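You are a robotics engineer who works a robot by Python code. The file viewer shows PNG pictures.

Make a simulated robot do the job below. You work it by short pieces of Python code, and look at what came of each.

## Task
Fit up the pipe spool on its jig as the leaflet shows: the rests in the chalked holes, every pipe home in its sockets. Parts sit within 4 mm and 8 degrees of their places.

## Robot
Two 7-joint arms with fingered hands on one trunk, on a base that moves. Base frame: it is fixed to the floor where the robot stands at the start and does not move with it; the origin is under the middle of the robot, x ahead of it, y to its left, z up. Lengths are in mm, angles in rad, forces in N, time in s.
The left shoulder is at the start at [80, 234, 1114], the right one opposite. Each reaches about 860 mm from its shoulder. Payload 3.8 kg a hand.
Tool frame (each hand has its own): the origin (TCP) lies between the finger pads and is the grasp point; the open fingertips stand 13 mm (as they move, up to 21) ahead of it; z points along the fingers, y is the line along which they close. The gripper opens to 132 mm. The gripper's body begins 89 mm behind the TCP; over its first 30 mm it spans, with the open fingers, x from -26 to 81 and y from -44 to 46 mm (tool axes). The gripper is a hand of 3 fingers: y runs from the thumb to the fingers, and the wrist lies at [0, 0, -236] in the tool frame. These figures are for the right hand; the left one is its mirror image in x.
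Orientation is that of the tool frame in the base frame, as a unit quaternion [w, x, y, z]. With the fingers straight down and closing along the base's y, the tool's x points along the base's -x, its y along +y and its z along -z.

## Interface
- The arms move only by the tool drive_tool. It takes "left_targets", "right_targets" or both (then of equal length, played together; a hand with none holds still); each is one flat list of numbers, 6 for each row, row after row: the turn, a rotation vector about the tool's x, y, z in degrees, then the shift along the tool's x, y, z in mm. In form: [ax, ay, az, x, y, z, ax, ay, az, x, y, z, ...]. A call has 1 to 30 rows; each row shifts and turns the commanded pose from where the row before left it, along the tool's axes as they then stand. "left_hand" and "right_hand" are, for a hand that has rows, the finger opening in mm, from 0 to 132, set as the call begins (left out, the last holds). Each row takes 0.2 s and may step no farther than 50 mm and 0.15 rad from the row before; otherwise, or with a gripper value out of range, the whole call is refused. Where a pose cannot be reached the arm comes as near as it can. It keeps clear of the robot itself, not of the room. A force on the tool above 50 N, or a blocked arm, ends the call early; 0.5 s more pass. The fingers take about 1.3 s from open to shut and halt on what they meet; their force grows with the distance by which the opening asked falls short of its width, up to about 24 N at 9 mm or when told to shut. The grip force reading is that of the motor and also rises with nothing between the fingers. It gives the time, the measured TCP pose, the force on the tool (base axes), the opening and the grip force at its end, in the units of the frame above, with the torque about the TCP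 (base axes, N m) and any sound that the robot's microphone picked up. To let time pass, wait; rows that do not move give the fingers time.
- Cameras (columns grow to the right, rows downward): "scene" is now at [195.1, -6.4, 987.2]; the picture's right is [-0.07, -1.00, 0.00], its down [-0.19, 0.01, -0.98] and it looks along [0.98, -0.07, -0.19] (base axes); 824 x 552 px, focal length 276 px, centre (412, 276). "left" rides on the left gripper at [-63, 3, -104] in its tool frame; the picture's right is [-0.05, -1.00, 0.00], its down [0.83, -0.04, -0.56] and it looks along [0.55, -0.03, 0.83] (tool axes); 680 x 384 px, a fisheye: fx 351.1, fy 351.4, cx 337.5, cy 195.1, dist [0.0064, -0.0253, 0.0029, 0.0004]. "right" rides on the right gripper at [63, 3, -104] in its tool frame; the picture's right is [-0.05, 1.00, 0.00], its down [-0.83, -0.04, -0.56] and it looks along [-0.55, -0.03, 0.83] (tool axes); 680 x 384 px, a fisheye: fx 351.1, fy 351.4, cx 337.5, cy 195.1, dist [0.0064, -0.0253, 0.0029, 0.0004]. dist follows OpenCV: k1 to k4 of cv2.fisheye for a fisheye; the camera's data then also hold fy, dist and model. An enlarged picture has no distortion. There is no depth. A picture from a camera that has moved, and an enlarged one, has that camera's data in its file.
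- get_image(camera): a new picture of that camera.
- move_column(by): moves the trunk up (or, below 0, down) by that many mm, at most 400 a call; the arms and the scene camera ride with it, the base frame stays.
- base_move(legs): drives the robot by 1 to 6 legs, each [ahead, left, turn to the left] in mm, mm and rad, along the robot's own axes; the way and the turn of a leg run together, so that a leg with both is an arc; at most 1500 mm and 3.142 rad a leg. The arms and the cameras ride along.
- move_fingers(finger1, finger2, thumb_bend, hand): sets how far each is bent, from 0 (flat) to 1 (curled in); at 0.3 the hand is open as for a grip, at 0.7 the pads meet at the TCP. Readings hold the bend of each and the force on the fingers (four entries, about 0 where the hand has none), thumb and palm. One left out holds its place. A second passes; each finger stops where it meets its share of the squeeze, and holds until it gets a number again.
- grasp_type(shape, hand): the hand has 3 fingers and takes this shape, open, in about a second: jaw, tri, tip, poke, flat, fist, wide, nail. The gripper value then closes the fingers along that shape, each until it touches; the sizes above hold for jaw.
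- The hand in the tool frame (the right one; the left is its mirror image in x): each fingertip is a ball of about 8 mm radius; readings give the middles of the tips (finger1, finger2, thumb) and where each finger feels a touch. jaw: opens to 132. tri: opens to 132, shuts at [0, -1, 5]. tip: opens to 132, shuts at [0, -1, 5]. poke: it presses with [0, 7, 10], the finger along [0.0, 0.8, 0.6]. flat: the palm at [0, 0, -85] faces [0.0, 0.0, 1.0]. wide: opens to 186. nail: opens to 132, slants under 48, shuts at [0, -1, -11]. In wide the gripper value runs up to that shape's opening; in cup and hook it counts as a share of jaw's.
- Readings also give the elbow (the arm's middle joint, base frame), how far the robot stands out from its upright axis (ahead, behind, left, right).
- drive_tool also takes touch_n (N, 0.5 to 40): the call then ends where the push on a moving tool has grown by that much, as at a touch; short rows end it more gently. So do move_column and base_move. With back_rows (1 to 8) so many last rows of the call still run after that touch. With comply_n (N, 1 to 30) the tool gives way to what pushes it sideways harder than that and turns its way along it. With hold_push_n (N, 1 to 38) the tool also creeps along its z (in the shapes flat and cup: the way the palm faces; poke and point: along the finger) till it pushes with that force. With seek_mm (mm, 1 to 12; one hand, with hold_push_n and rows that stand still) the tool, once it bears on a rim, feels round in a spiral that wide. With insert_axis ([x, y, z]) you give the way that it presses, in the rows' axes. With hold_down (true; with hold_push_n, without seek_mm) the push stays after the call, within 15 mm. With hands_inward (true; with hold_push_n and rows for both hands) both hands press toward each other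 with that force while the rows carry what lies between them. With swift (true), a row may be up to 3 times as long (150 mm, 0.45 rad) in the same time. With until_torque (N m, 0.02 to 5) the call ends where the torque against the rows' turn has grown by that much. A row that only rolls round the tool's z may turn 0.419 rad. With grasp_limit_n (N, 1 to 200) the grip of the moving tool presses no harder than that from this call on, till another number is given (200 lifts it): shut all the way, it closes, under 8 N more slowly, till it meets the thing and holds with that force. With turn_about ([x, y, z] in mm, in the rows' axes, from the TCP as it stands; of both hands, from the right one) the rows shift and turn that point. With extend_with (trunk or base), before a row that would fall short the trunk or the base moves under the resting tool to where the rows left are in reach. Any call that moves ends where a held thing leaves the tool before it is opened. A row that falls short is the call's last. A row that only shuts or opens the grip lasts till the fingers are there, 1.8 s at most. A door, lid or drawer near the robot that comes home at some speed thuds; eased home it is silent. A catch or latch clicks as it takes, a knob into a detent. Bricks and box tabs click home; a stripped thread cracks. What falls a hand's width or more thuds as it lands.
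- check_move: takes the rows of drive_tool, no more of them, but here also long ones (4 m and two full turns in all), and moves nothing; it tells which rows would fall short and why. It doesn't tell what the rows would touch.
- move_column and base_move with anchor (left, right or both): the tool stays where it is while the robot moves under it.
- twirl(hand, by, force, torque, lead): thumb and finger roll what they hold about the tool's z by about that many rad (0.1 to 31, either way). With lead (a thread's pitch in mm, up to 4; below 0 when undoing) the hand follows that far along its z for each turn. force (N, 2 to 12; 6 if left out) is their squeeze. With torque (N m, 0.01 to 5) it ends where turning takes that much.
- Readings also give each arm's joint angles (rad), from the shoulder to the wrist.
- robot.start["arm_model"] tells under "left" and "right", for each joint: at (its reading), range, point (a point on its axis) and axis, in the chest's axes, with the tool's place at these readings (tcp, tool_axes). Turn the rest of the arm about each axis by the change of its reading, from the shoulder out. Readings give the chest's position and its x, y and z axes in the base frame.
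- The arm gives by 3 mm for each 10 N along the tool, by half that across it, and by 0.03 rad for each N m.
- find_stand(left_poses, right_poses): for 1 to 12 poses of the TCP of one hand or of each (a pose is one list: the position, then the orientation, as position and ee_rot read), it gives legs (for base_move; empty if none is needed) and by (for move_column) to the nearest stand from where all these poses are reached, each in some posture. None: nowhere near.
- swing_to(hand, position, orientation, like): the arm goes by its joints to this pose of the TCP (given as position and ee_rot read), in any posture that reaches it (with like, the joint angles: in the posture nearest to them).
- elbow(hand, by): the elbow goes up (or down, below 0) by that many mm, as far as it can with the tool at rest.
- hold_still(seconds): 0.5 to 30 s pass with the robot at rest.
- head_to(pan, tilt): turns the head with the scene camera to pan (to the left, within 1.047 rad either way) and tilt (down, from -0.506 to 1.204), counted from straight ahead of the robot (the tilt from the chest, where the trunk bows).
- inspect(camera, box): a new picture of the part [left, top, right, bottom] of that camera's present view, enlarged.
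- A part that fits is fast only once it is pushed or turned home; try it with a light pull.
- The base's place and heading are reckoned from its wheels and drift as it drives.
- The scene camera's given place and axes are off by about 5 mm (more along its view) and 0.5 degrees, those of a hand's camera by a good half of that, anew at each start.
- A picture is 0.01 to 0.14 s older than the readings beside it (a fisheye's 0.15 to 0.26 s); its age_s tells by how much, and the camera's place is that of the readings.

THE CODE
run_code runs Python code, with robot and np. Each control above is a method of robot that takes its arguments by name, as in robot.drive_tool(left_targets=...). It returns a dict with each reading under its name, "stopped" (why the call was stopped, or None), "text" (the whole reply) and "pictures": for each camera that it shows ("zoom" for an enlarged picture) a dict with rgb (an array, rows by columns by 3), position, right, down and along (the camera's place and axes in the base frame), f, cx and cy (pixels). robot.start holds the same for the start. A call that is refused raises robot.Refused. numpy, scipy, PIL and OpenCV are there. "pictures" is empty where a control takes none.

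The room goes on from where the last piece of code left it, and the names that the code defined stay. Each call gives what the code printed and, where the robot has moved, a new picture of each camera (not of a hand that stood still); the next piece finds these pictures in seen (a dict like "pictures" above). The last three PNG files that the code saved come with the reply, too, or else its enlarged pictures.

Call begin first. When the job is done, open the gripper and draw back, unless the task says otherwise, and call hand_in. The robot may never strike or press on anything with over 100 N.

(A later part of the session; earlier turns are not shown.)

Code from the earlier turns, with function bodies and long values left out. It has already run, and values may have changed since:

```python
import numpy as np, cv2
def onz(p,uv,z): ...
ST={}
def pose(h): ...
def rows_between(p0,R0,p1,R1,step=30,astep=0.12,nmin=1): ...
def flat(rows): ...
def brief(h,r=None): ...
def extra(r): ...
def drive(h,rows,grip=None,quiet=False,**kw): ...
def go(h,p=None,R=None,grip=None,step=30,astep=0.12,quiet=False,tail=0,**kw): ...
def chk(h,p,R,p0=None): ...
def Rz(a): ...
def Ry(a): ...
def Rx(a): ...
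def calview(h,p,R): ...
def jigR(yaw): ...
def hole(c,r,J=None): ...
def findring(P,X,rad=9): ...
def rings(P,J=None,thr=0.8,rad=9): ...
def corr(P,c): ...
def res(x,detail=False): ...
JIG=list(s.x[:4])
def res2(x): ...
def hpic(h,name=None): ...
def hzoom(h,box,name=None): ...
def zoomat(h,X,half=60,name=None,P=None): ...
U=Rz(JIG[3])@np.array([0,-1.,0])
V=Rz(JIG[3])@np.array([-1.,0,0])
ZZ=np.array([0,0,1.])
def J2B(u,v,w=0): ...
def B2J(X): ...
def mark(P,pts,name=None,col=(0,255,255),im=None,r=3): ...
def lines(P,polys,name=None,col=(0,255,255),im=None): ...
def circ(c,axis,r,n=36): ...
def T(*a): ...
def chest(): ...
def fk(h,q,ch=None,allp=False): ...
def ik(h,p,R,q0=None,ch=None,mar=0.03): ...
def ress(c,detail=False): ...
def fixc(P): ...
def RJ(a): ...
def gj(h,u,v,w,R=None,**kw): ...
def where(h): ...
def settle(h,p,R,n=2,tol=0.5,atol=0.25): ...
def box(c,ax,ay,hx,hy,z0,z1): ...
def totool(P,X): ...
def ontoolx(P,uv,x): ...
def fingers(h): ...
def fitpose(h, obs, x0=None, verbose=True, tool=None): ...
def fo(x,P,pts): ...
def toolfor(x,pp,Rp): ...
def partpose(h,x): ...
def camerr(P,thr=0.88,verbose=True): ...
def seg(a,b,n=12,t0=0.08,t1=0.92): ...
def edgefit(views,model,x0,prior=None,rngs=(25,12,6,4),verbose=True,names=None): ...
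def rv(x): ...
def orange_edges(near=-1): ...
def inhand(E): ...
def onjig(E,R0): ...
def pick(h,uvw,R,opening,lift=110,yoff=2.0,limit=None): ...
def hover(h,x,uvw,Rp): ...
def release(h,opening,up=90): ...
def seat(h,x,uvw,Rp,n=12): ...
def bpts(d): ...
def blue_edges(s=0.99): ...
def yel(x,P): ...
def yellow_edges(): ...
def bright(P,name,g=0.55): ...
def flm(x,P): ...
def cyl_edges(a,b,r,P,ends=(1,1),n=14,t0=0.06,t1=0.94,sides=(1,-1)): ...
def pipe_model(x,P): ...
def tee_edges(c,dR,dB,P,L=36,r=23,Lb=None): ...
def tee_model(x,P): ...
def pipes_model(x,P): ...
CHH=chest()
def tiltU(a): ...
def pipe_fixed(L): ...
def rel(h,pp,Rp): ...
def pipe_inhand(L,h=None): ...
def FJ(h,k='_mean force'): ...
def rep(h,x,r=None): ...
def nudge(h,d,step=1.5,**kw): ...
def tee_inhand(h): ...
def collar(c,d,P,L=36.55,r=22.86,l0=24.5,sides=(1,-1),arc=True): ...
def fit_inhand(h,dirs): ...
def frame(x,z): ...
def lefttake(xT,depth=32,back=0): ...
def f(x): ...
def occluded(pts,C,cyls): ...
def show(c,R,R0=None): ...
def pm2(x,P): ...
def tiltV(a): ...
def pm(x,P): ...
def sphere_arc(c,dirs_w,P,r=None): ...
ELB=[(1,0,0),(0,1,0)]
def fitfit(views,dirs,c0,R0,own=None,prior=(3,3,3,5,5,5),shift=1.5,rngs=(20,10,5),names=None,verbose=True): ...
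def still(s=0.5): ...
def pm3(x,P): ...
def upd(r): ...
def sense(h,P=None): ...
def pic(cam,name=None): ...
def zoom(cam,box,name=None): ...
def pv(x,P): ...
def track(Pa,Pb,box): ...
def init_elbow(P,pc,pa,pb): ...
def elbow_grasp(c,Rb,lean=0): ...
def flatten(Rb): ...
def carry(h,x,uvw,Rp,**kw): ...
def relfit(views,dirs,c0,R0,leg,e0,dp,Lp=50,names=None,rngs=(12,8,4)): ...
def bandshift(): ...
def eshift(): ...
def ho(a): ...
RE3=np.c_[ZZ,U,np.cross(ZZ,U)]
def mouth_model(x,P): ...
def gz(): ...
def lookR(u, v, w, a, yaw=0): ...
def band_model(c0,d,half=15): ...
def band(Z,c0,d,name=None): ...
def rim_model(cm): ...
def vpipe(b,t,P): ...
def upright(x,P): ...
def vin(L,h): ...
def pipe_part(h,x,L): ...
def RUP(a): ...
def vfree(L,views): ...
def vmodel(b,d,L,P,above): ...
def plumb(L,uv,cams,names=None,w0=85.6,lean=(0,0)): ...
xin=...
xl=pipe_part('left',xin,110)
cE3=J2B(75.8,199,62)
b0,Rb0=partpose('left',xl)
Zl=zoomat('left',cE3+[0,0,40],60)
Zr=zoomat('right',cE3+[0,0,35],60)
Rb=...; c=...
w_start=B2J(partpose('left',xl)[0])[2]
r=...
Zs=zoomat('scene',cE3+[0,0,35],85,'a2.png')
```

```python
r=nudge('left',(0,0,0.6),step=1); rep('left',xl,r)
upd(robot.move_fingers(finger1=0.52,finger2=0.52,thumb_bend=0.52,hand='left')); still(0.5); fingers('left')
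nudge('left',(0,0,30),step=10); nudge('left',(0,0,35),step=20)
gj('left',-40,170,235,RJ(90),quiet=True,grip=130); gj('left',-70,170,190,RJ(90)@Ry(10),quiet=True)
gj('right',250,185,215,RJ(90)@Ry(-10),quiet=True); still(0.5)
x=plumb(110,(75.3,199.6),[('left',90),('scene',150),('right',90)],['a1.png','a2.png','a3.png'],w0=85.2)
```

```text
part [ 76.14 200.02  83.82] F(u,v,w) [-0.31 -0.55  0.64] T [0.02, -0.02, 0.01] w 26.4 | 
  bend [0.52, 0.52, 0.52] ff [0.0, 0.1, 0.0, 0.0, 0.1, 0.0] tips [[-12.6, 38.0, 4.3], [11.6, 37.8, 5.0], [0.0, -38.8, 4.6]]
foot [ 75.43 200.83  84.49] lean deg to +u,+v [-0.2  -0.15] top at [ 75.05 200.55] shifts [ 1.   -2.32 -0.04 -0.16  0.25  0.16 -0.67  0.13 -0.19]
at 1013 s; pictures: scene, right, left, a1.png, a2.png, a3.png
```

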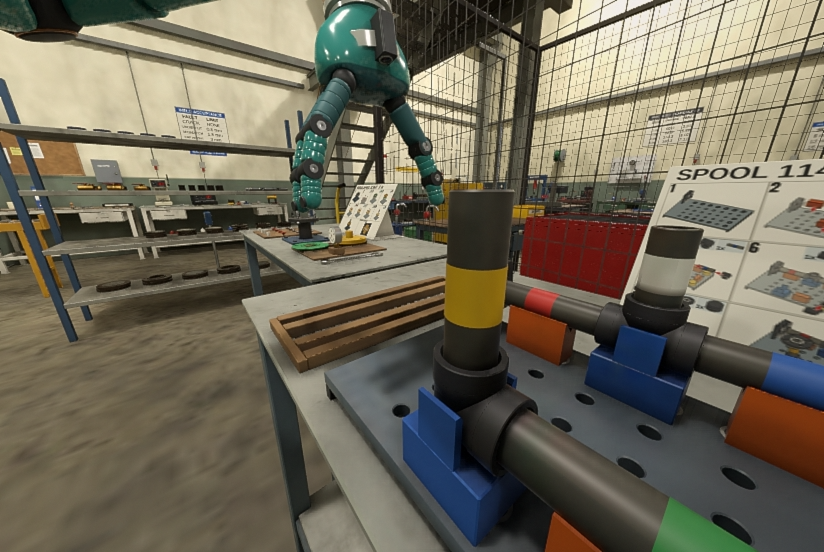

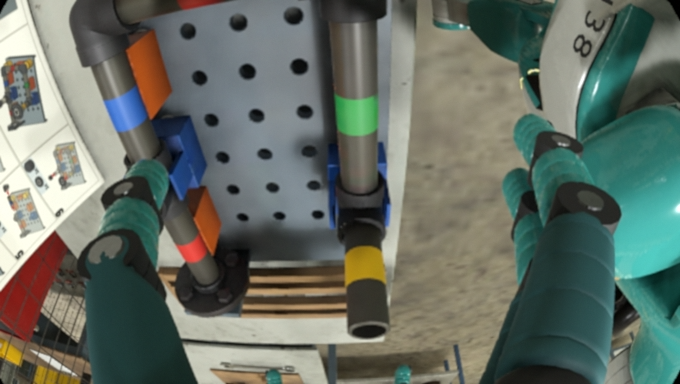

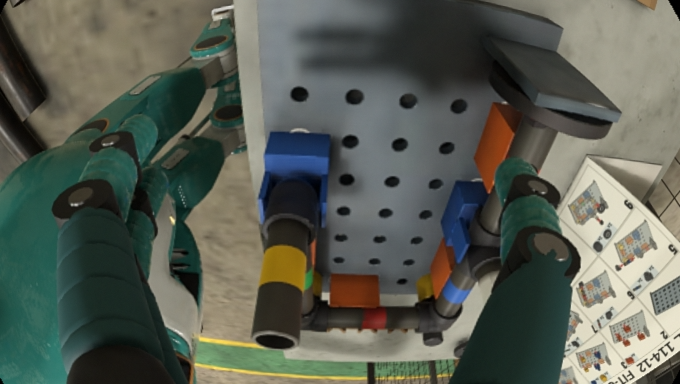

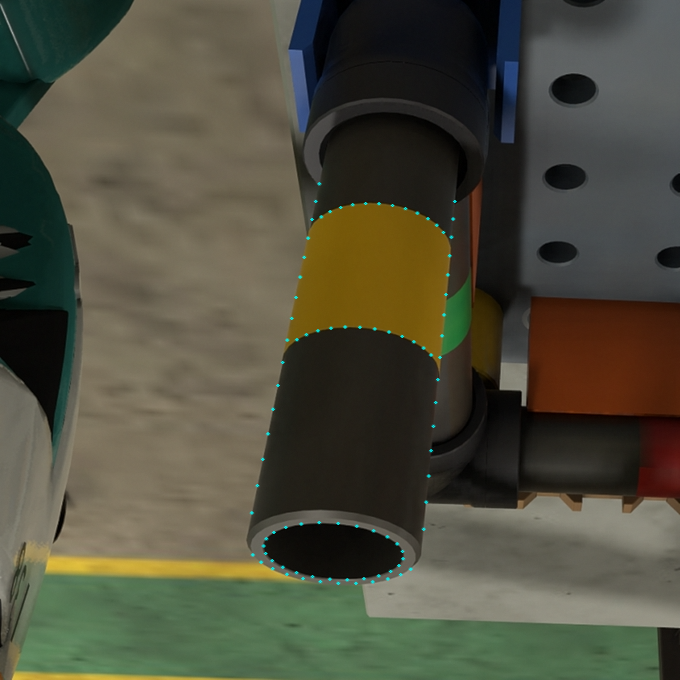

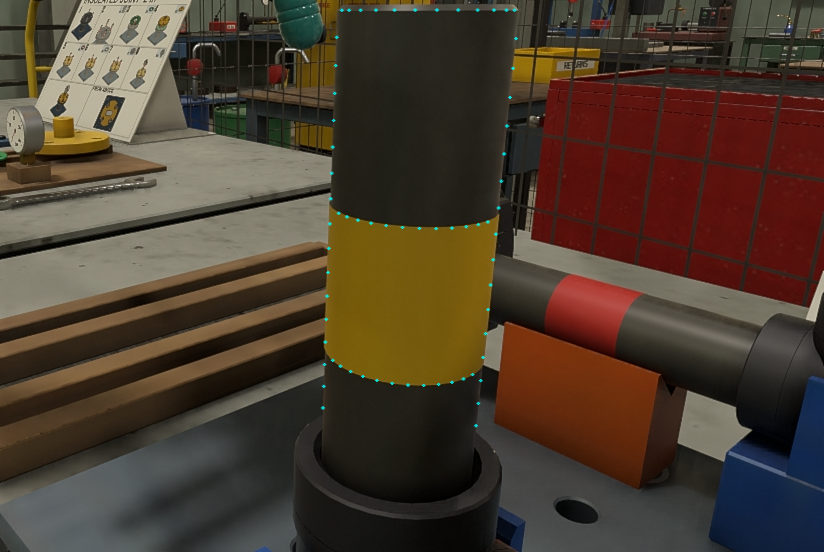

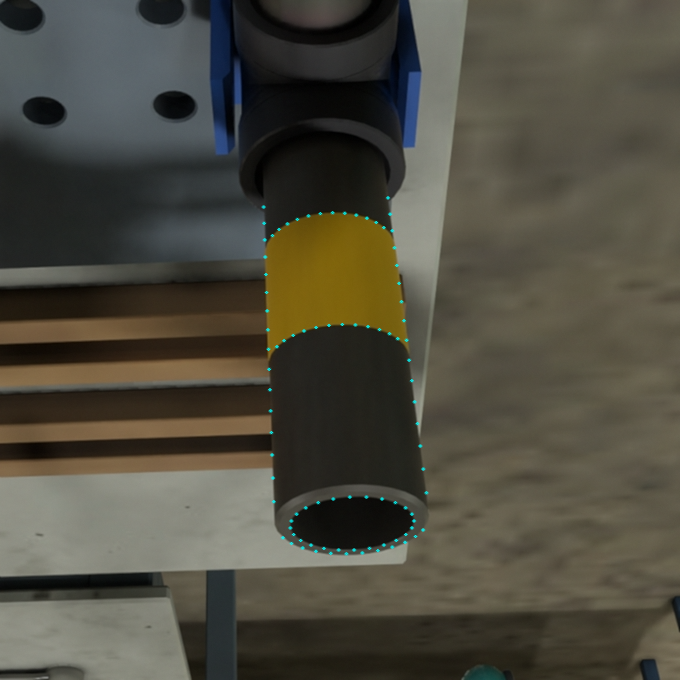

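```python
gj('left',-150,110,270,RJ(90),quiet=True)
gj('right',380,110,220,RJ(50),quiet=True)
gj('right',540,-30,130,RJ(0),quiet=True,grip=130); still(0.5); where('right'); print(ST['right_joint angles'])
upd(robot.head_to(pan=-0.7,tilt=0.3)); still(0.5)
Zc1=zoomat('right',J2B(562,-70,-20),45,'a1.png'); Zf1=zoomat('right',[640,-420,JIG[2]-20],75,'a2.png'); Zfs=zoomat('scene',[640,-420,JIG[2]-20],55,'a3.png')
```

```text
right uvw [541.02 -30.3  131.46] yaw 0.01 z [-0.0001, -0.0087, -1.0]
[1.525, 1.297, -1.222, 1.571, 1.719, -1.611, -0.853]
at 1021 s; pictures: scene, right, left, a1.png, a2.png, a3.png
```

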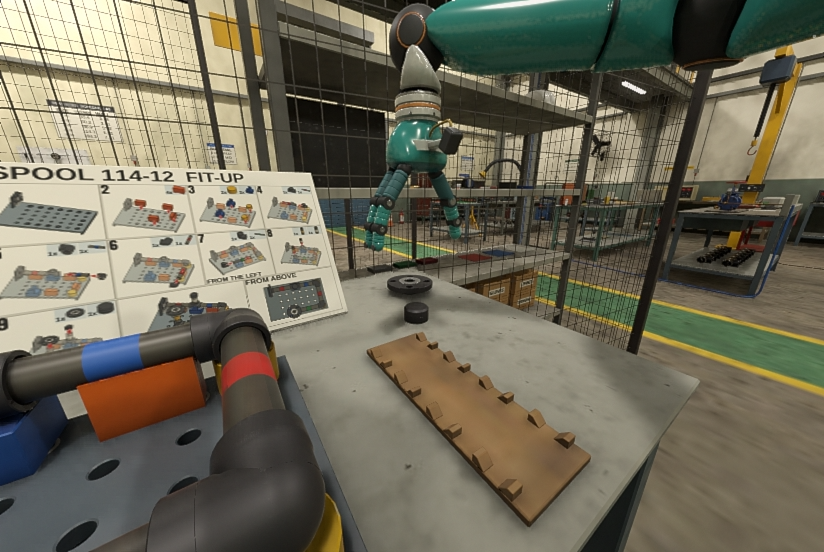

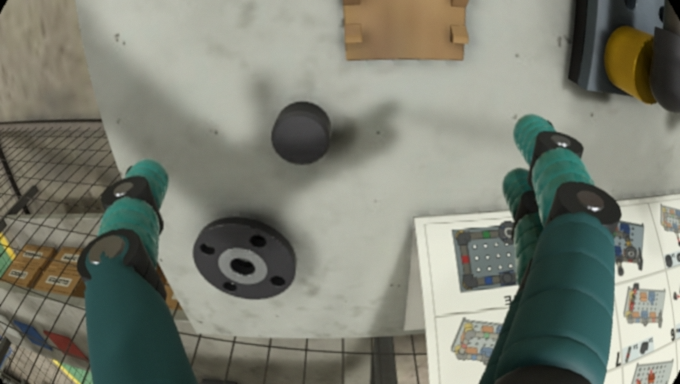

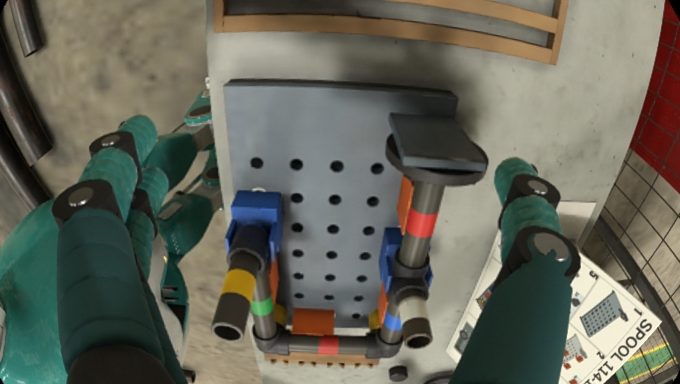

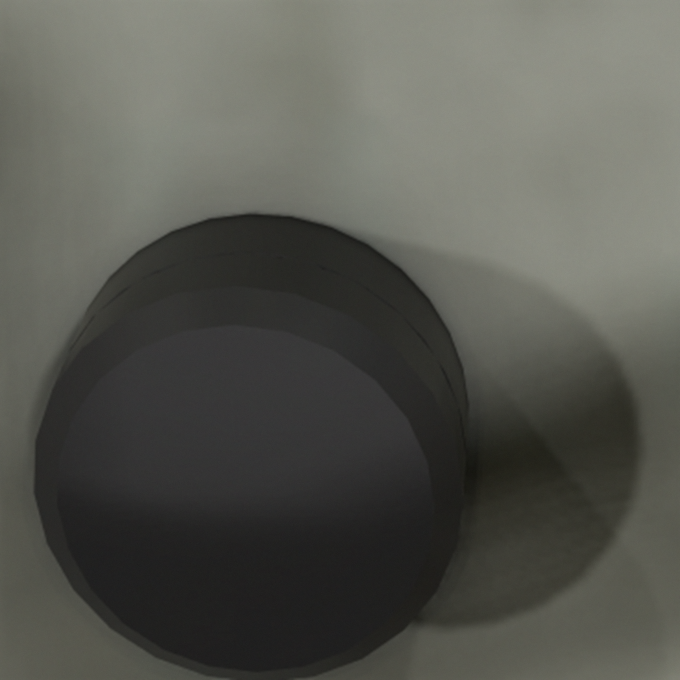

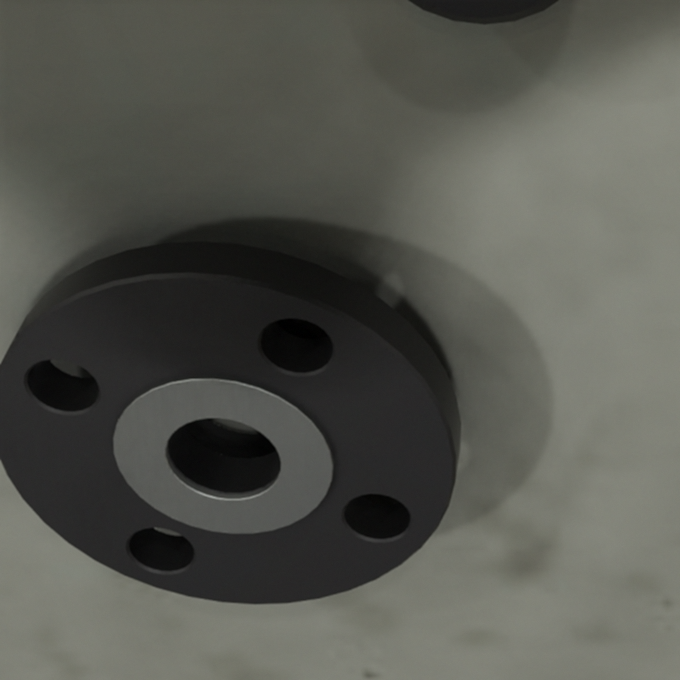

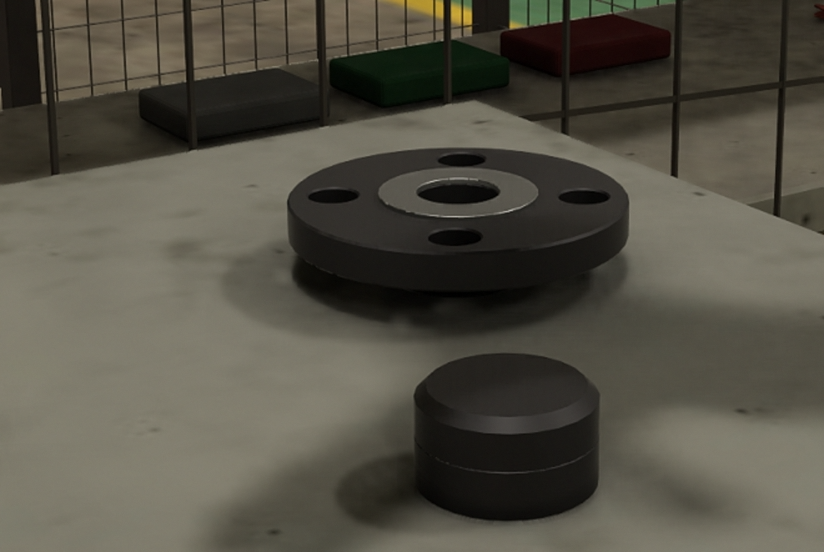

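```python
Zc1=zoomat('right',J2B(571,-76,-20),45); Zf1=zoomat('right',[650,-440,JIG[2]-15],70)
def arc(c,d,r,P,a0,a1,n=14):
    e=np.asarray(P['position'],float)-c; e-=d*(e@d); e/=np.linalg.norm(e); f=np.cross(d,e); a=np.linspace(a0,a1,n)
    return c+r*(np.cos(a)[:,None]*e+np.sin(a)[:,None]*f)
def capm(x,P):
    b=J2B(x[0],x[1],-32.5)+(x[4:7] if P is Zfs else 0)
    return [arc(b+ZZ*0.5,ZZ,x[2],P,-1.3,1.3),arc(b+ZZ*x[3],ZZ,x[2],P,-1.2,1.2)]+([arc(b+ZZ*x[3],ZZ,x[2],P,1.6,4.7)] if P is not Zfs else cyl_edges(b,b+ZZ*x[3],x[2],P,ends=(0,0),n=8))
xc=edgefit([Zc1,Zfs],capm,np.array([571,-76,22.86,22,0,0,0]),prior=[8,8,0.5,3,3,3,3],rngs=(40,25,12,6,4),names=['a1.png','a3.png']); print(xc)
mark(Zf1,np.array([[650,-440,JIG[2]-8]]),'a2.png')
```

```text
fit [572.86 -80.83  22.91  23.13   1.71  -1.21  -1.96] n 91 med 0.13 in2px 0.99
[572.86 -80.83  22.91  23.13   1.71  -1.21  -1.96]
at 1021 s; pictures: a1.png, a3.png, a2.png
```

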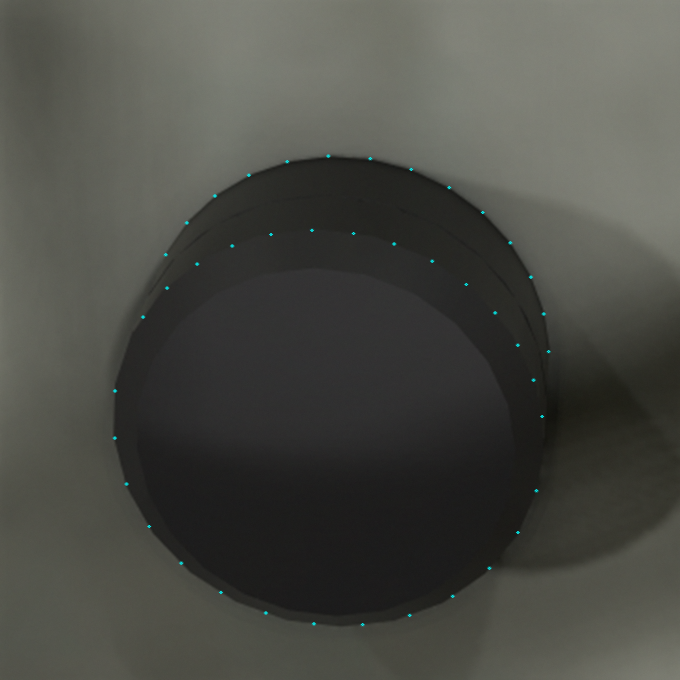

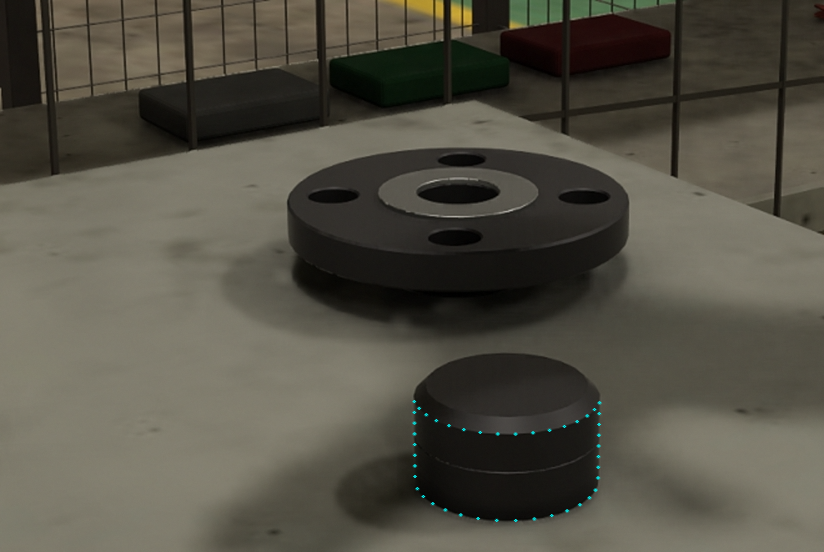

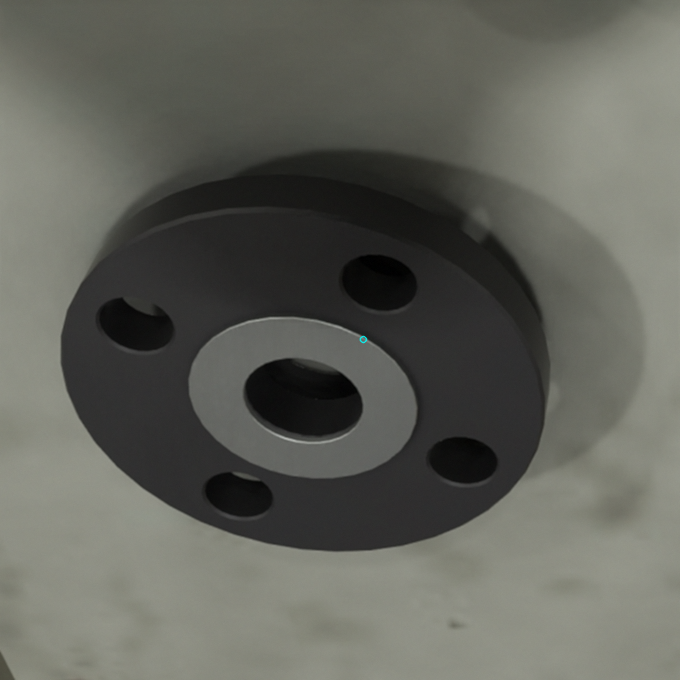

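```python
hr=[(136,323),(380,282),(463,461),(238,494)]; hs=[(583,197),(455,237),(334,196),(462,160)]
for w in (-12,-8,-5,0):
    A=np.array([B2J(onz(Zf1,p,JIG[2]+w)) for p in hr]); B=np.array([B2J(onz(Zfs,p,JIG[2]+w)) for p in hs])
    print(w,A.mean(0),B.mean(0),np.linalg.norm(A[0]-A[2]),np.linalg.norm(A[1]-A[3]),np.degrees(np.arctan2(*(A[0]-A[2])[[1,0]])),np.degrees(np.arctan2(*(A[1]-A[3])[[1,0]])))
gj('right',572.9,-80.8,40,RJ(0),quiet=True,grip=72); still(0.5); where('right'); print(ST['right_joint angles'])
Zc2=zoomat('right',J2B(572.9,-80.8,-20),70)
xc=edgefit([Zc2],capm,np.r_[xc[:4],0,0,0],prior=[4,4,0.2,0.5,3,3,3],rngs=(25,12,6,4),names=['a1.png']); print(xc)
```

```text
-12 [ 649.16 -218.85  -12.  ] [ 652.38 -222.09  -12.  ] 81.30598721409733 81.33633203425117 35.78006210140652 125.26722538983236
-8 [ 647.34 -214.79   -8.  ] [ 645.63 -211.93   -8.  ] 79.98422101164321 80.01407252547264 35.78006210140641 125.26722538983233
-5 [ 645.96 -211.75   -5.  ] [ 640.57 -204.31   -5.  ] 78.99289635980251 79.02237789388882 35.780062101406536 125.26722538983243
0 [ 643.68 -206.67    0.  ] [ 632.14 -191.6     0.  ] 77.34068860673491 77.36955350791564 35.78006210140649 125.26722538983233
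right uvw [571.39 -79.9   39.68] yaw 0.01 z [0.0042, -0.0006, -1.0]
[1.401, 1.171, -1.288, 1.3, 1.646, -1.449, -1.047]
fit [572.45 -80.52  23.01  22.84   0.     0.     0.  ] n 46 med 0.38 in2px 0.98
[572.45 -80.52  23.01  22.84   0.     0.     0.  ]
at 1023 s; pictures: scene, right, a1.png
```

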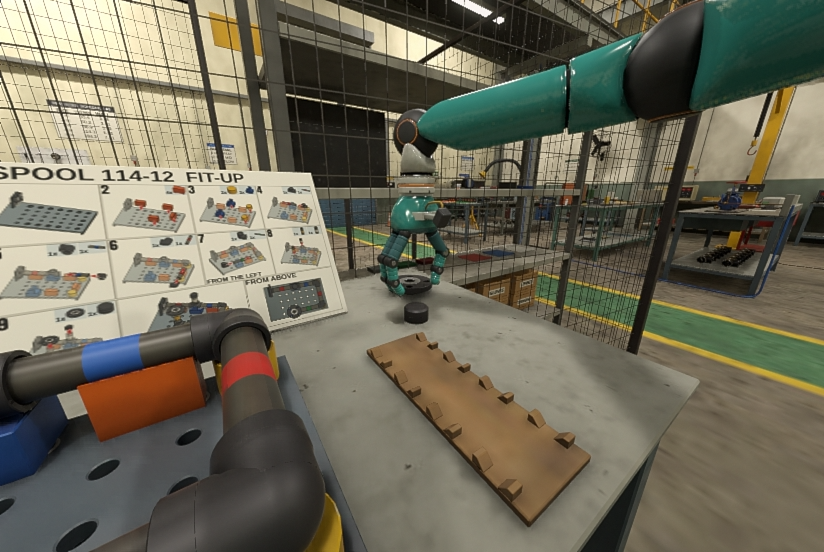

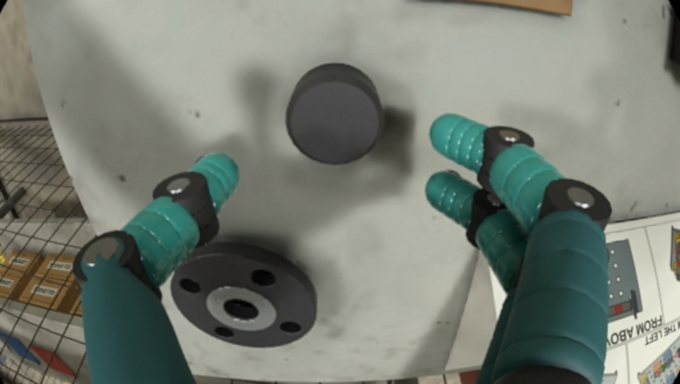

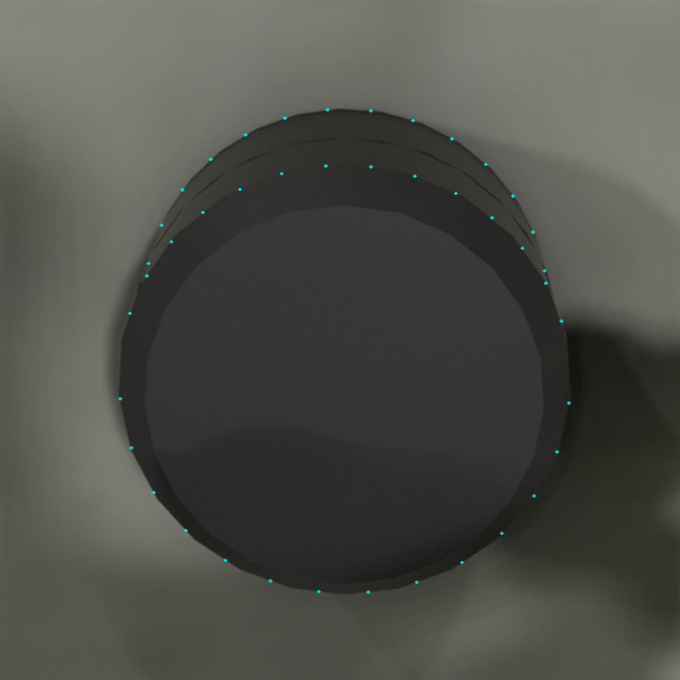

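```python
pick('right',(572.5,-80.6,-14.0),RJ(0),68,lift=0,yoff=-1.2)
p0,R0=pose('right')
go('right',p0+[0,0,25],R0,step=8,quiet=True); still(0.5); print(FJ('right'),ST['right_grip_width'])
go('right',p0+[0,0,110],R0,step=25,quiet=True); still(0.5); where('right'); fingers('right')
def capin(x,P):
    p,R=pose('right'); b=p+R@x[:3]; d=-(R@rv([x[3],x[4],0])[:,2])
    return [arc(b+d*0.5,d,22.9,P,-0.9,0.9),arc(b+d*23,d,22.9,P,-1.0,1.0),arc(b+d*23,d,22.9,P,2.0,4.3),arc(b+d*12.7,d,22.9,P,-0.8,0.8)]
p,R=pose('right'); Z=zoomat('right',p+R@[0,0,3],100)
b_in=R0.T@(J2B(572.5,-80.6,-32.5)-p0); print(b_in)
xin=edgefit([Z],capin,np.r_[b_in,0,0],prior=[2,2,1,3,3],names=['a1.png'],rngs=(20,12,8,4)); print(xin)
```

```text
right uvw [573.11 -81.71 -14.15] yaw -0.07 z [0.0038, -0.0005, -1.0]
right t 1028.7 p [ 539.9 -371.4  878.7] z [-0.0, -0.002, -1.0] y [0.1, 0.995, -0.002] F [0.3, 0.0, -0.8] T [-0.01, -0.04, -0.02] w 38.1 gf 24.1 stop: None
  bend [0.58, 0.59, 0.58] ff [10.3, 10.2, 0.1, 0.0, 20.3, 0.0] tips [[12.1, 26.7, 5.2], [-12.1, 25.7, 4.8], [0.4, -27.1, 4.6]]
[ 0.02  0.25 -2.22] 38.1
right uvw [574.53 -81.74  94.36] yaw 0.08 z [0.0028, -0.0011, -1.0]
  bend [0.58, 0.59, 0.58] ff [11.3, 11.4, 0.0, 0.1, 22.2, 0.1] tips [[12.1, 26.7, 5.2], [-12.1, 25.7, 4.8], [0.4, -27.1, 4.6]]
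[ 1.43  1.3  17.46]
fit [ 1.64  0.81 17.91 -0.13 -0.81] n 54 med 0.37 in2px 0.94
[ 1.64  0.81 17.91 -0.13 -0.81]
at 1032 s; pictures: scene, right, a1.png
```

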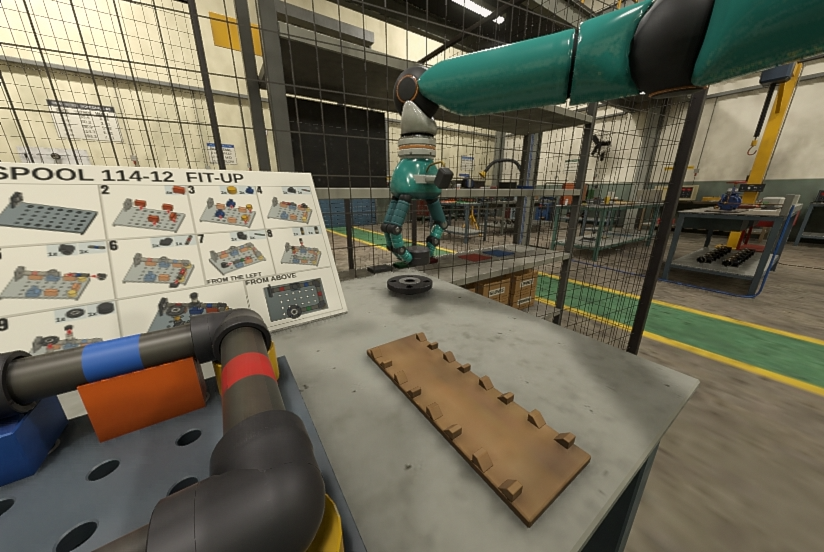

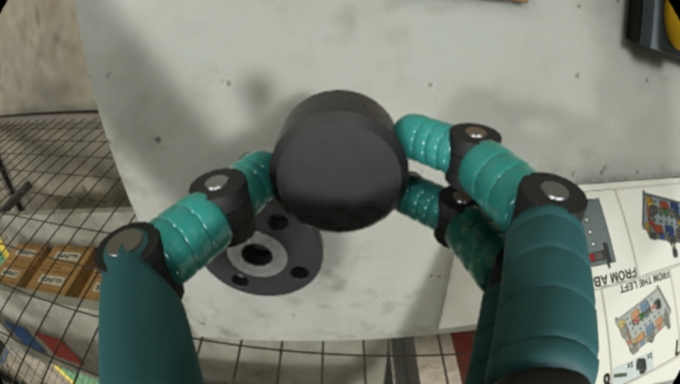

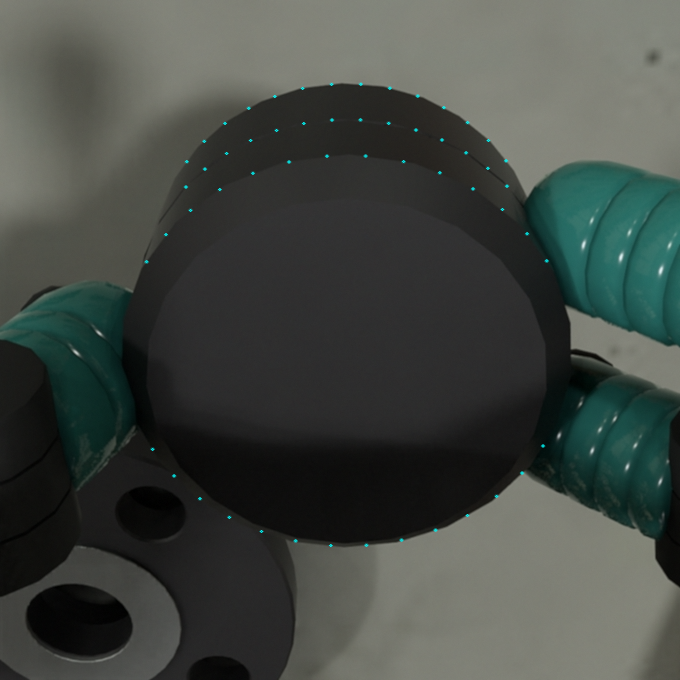

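```python
p,R=pose('right'); up=-(R@rv([xin[3],xin[4],0])[:,2]); e=R[:,0]-up*(R[:,0]@up); e/=np.linalg.norm(e)
xr=rel('right',p+R@xin[:3],np.c_[e,np.cross(up,e),up])
upd(robot.head_to(pan=0.2,tilt=0.05))
gj('left',-40,20,215,RJ(90)@Ry(28),quiet=True); where('left'); print(ST['left_joint angles'])
carry('right',xr,(480,20,190),RUP(0)); carry('right',xr,(200,10,195),RUP(0)); carry('right',xr,(125.2,0.3,192),RUP(0),step=15); still(0.5)
carry('right',xr,(125.2,0.3,176),RUP(0),step=6,touch_n=5); still(0.5)
b0,Rb0=partpose('right',xr); print(B2J(b0),ST['right_joint angles'])
tW=J2B(125.2,0.3,165)
Zl=zoomat('left',tW+[0,0,3],60,'a1.png'); Zs=zoomat('scene',tW+[0,0,3],50,'a2.png'); Zr=zoomat('right',tW+[0,0,0],100,'a3.png')
```

```text
left uvw [-39.23  19.8  215.76] yaw 89.54 z [-0.0461, -0.466, -0.8836]
[1.473, 1.225, -0.948, 1.384, -1.07, 1.637, 0.471]
[124.81   0.35 177.18] [1.958, 0.25, -1.255, 0.85, 1.754, -1.724, -0.442]
at 1043 s; pictures: scene, right, left, a1.png, a2.png, a3.png
```

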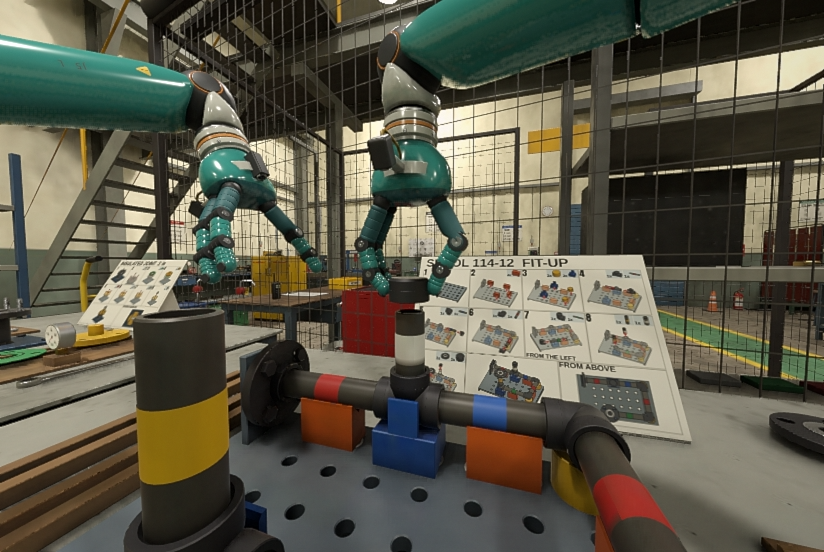

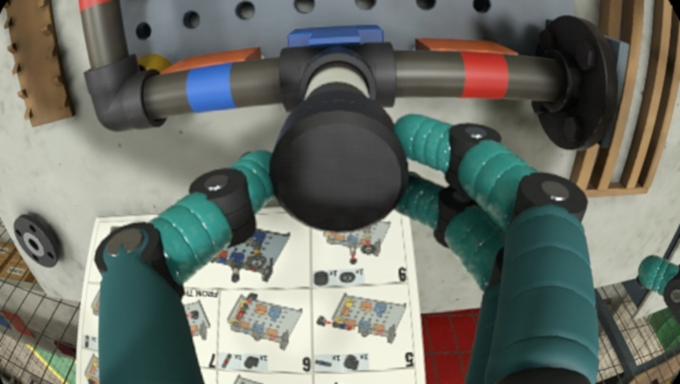

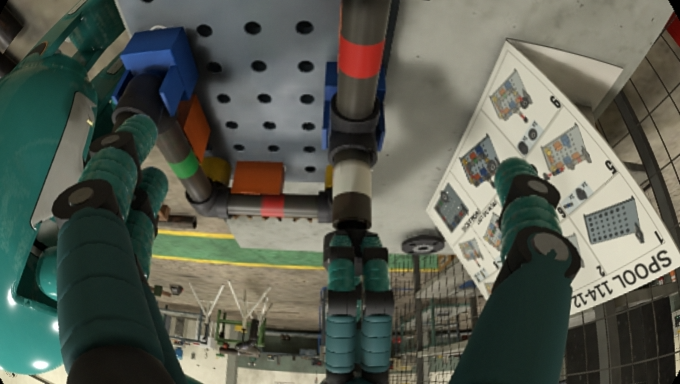

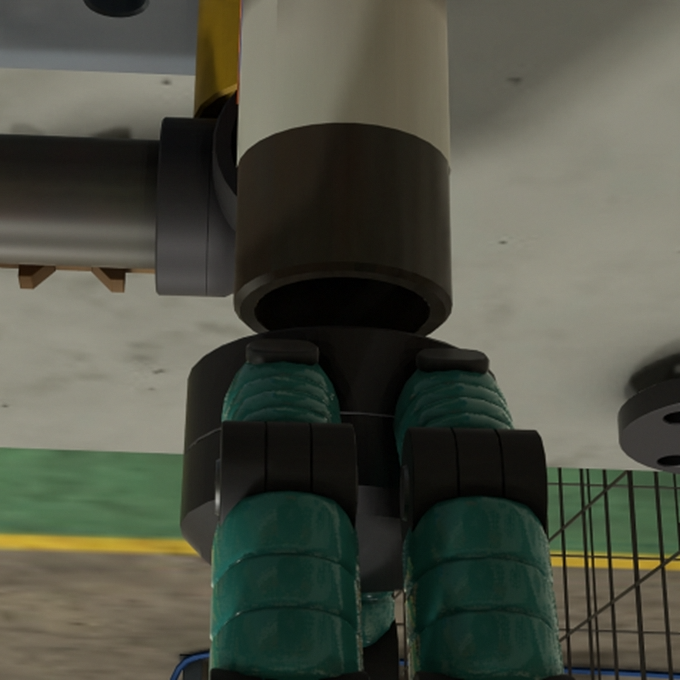

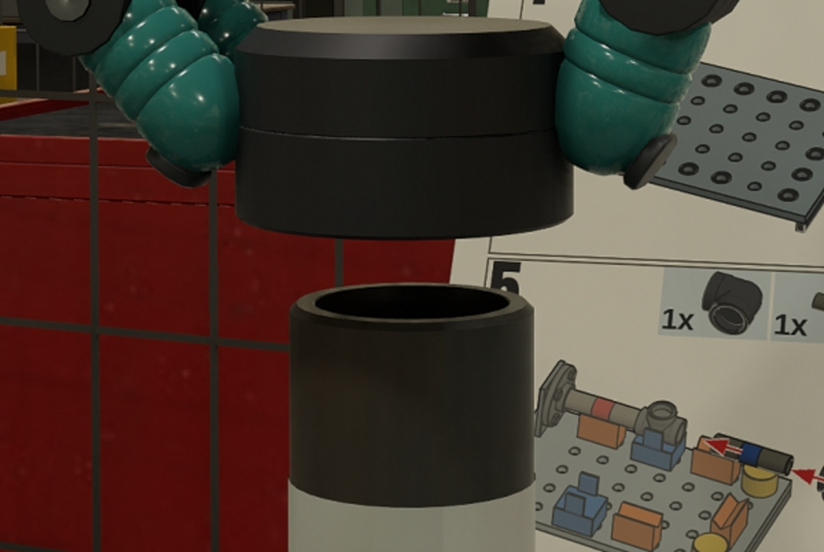

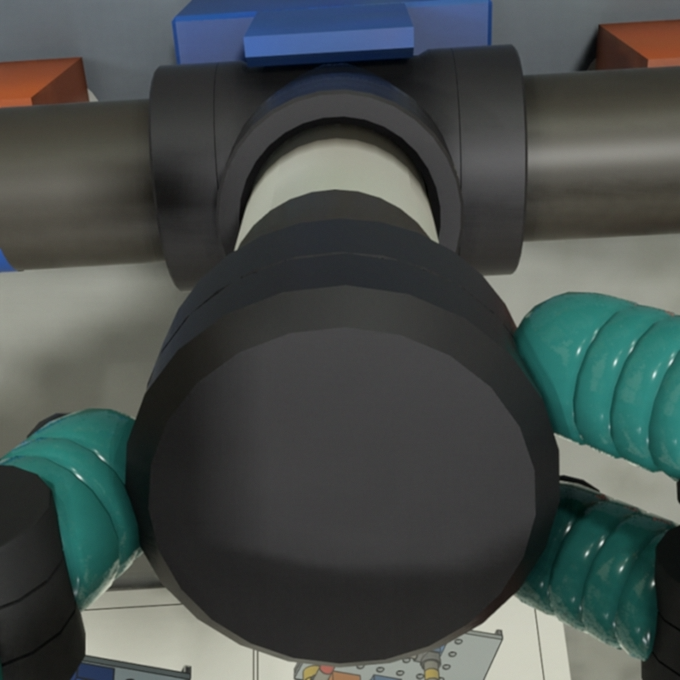

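```python
def caprel(views,b0,t0,names=None,rngs=(14,8,4)):
    def m(x,P):
        i=[k for k,v in enumerate(views) if v is P][0]; sh=x[6+3*i:9+3*i]
        t=t0+x[:3]+sh; b=b0+x[3:6]+sh
        E=cyl_edges(t-ZZ*24,t-ZZ*2,16.7,P,ends=(0,0),n=12)+[arc(t-ZZ*24,ZZ,16.8,P,-1.1,1.1)]
        E+=[arc(b+ZZ*0.3,ZZ,22.86,P,-1.3,1.3,20)]+cyl_edges(b+ZZ*1,b+ZZ*(7 if i==1 else 20),22.86,P,ends=(0,0),n=8)
        return E
    x=edgefit(views,m,np.zeros(6+3*len(views)),prior=[3]*6+[1.5]*(3*len(views)),rngs=rngs,names=names,verbose=False)
    d=B2J(b0+x[3:6])-B2J(t0+x[:3]); print('cap mouth minus pipe top',d,'pipe top',B2J(t0+x[:3])); return d
d=caprel([Zl,Zs],b0,tW)
r=nudge('right',(-d[0],-d[1],-(d[2]-3)),step=3,touch_n=5); rep('right',xr,r)
b0,Rb0=partpose('right',xr)
Zl=zoomat('left',tW+[0,0,0],60); Zs=zoomat('scene',tW+[0,0,0],50)
d=caprel([Zl,Zs],b0,tW,names=['a1.png','a2.png'])
```

```text
cap mouth minus pipe top [-0.95  0.09 11.52] pipe top [125.19  -0.02 164.97]
part [125.42  -0.49 167.7 ] F(u,v,w) [ 0.44  0.03 -2.41] T [-0.03, -0.01, 0.01] w 38.1 | 
cap mouth minus pipe top [-0.27 -0.56  2.9 ] pipe top [125.1   -0.06 164.93]
at 1045 s; pictures: scene, right, a1.png, a2.png
```

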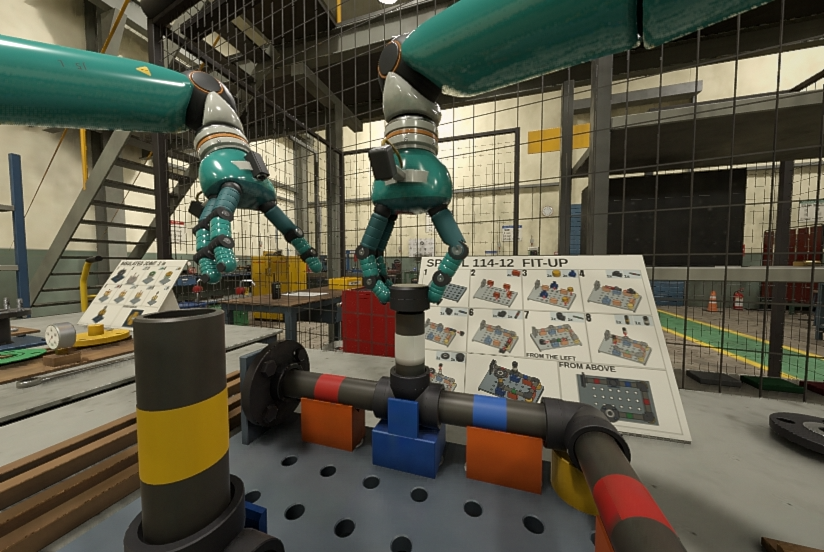

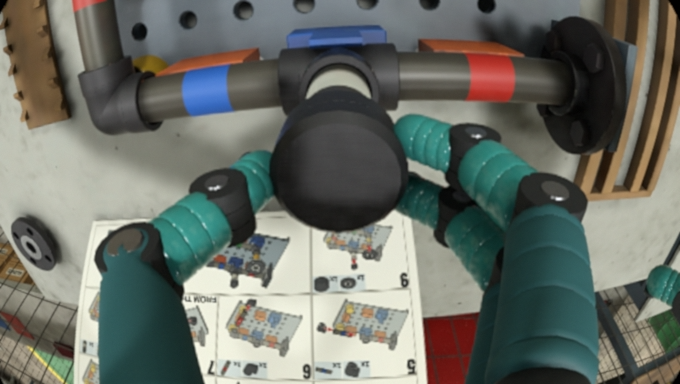

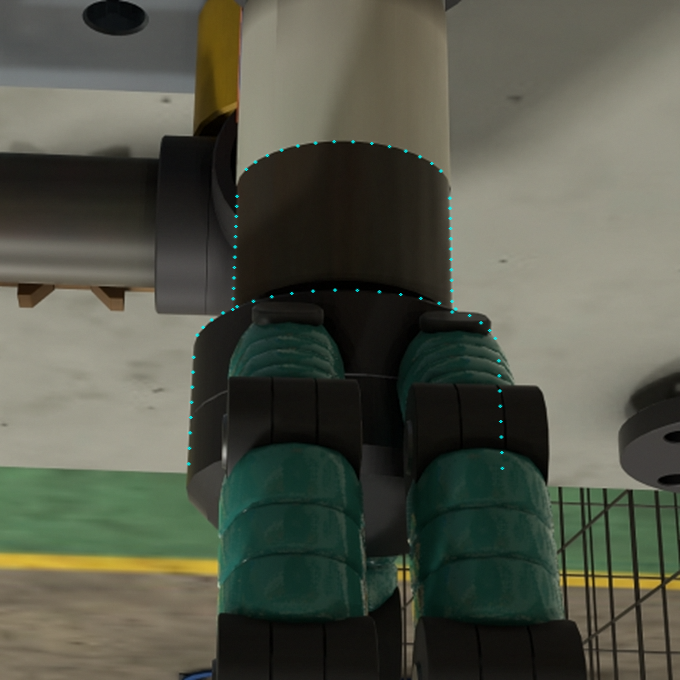

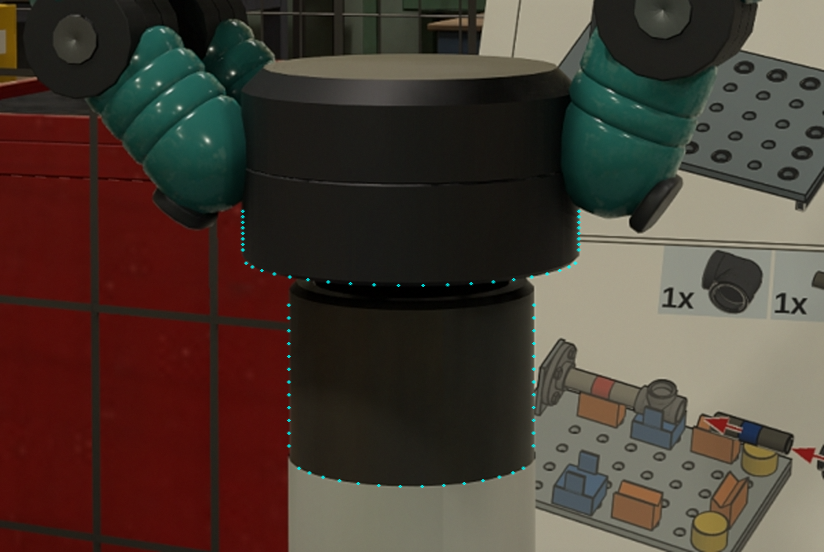

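```python
w_start=B2J(partpose('right',xr)[0])[2]
r=nudge('right',(0.25,0.5,-8),step=1.5,touch_n=5); rep('right',xr,r)
for i in range(8):
    F=FJ('right')
    if F[2]>1.5: break
    r=nudge('right',(0,0,-2.5 if i<2 else -1.2),step=1,touch_n=8); rep('right',xr,r)
print('went down',w_start-B2J(partpose('right',xr)[0])[2])
b0,Rb0=partpose('right',xr)
Zl=zoomat('left',tW+[0,0,-12],60,'a1.png'); Zs=zoomat('scene',tW+[0,0,-25],70,'a2.png')
```

```text
part [125.21   0.79 161.02] F(u,v,w) [-0.2  -0.2  -2.36] T [0.0, 0.0, -0.02] w 38.1 | 
part [126.7    0.76 157.44] F(u,v,w) [-0.31 -0.16 -1.74] T [0.01, -0.03, 0.0] w 38.1 | 
part [126.68   0.48 155.5 ] F(u,v,w) [ 0.45  0.22 -2.64] T [-0.04, 0.0, -0.02] w 38.1 | 
part [125.82   0.42 154.65] F(u,v,w) [ 0.29  0.31 -2.08] T [0.0, 0.02, -0.01] w 38.1 | 
part [125.7    0.78 153.17] F(u,v,w) [ 0.05 -0.03 -2.09] T [0.01, 0.03, 0.01] w 38.1 | 
part [126.2    1.12 153.28] F(u,v,w) [-0.39 -0.42 -2.26] T [-0.02, -0.03, -0.02] w 38.1 | 
part [126.22   1.   152.87] F(u,v,w) [-0.27 -0.26 -0.51] T [-0.02, 0.01, 0.03] w 38.1 | 
part [126.35   1.17 151.87] F(u,v,w) [ 0.03 -0.22  3.03] T [-0.02, 0.01, -0.01] w 37.9 | 
went down 15.821988522148104
at 1056 s; pictures: scene, right, a1.png, a2.png
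```

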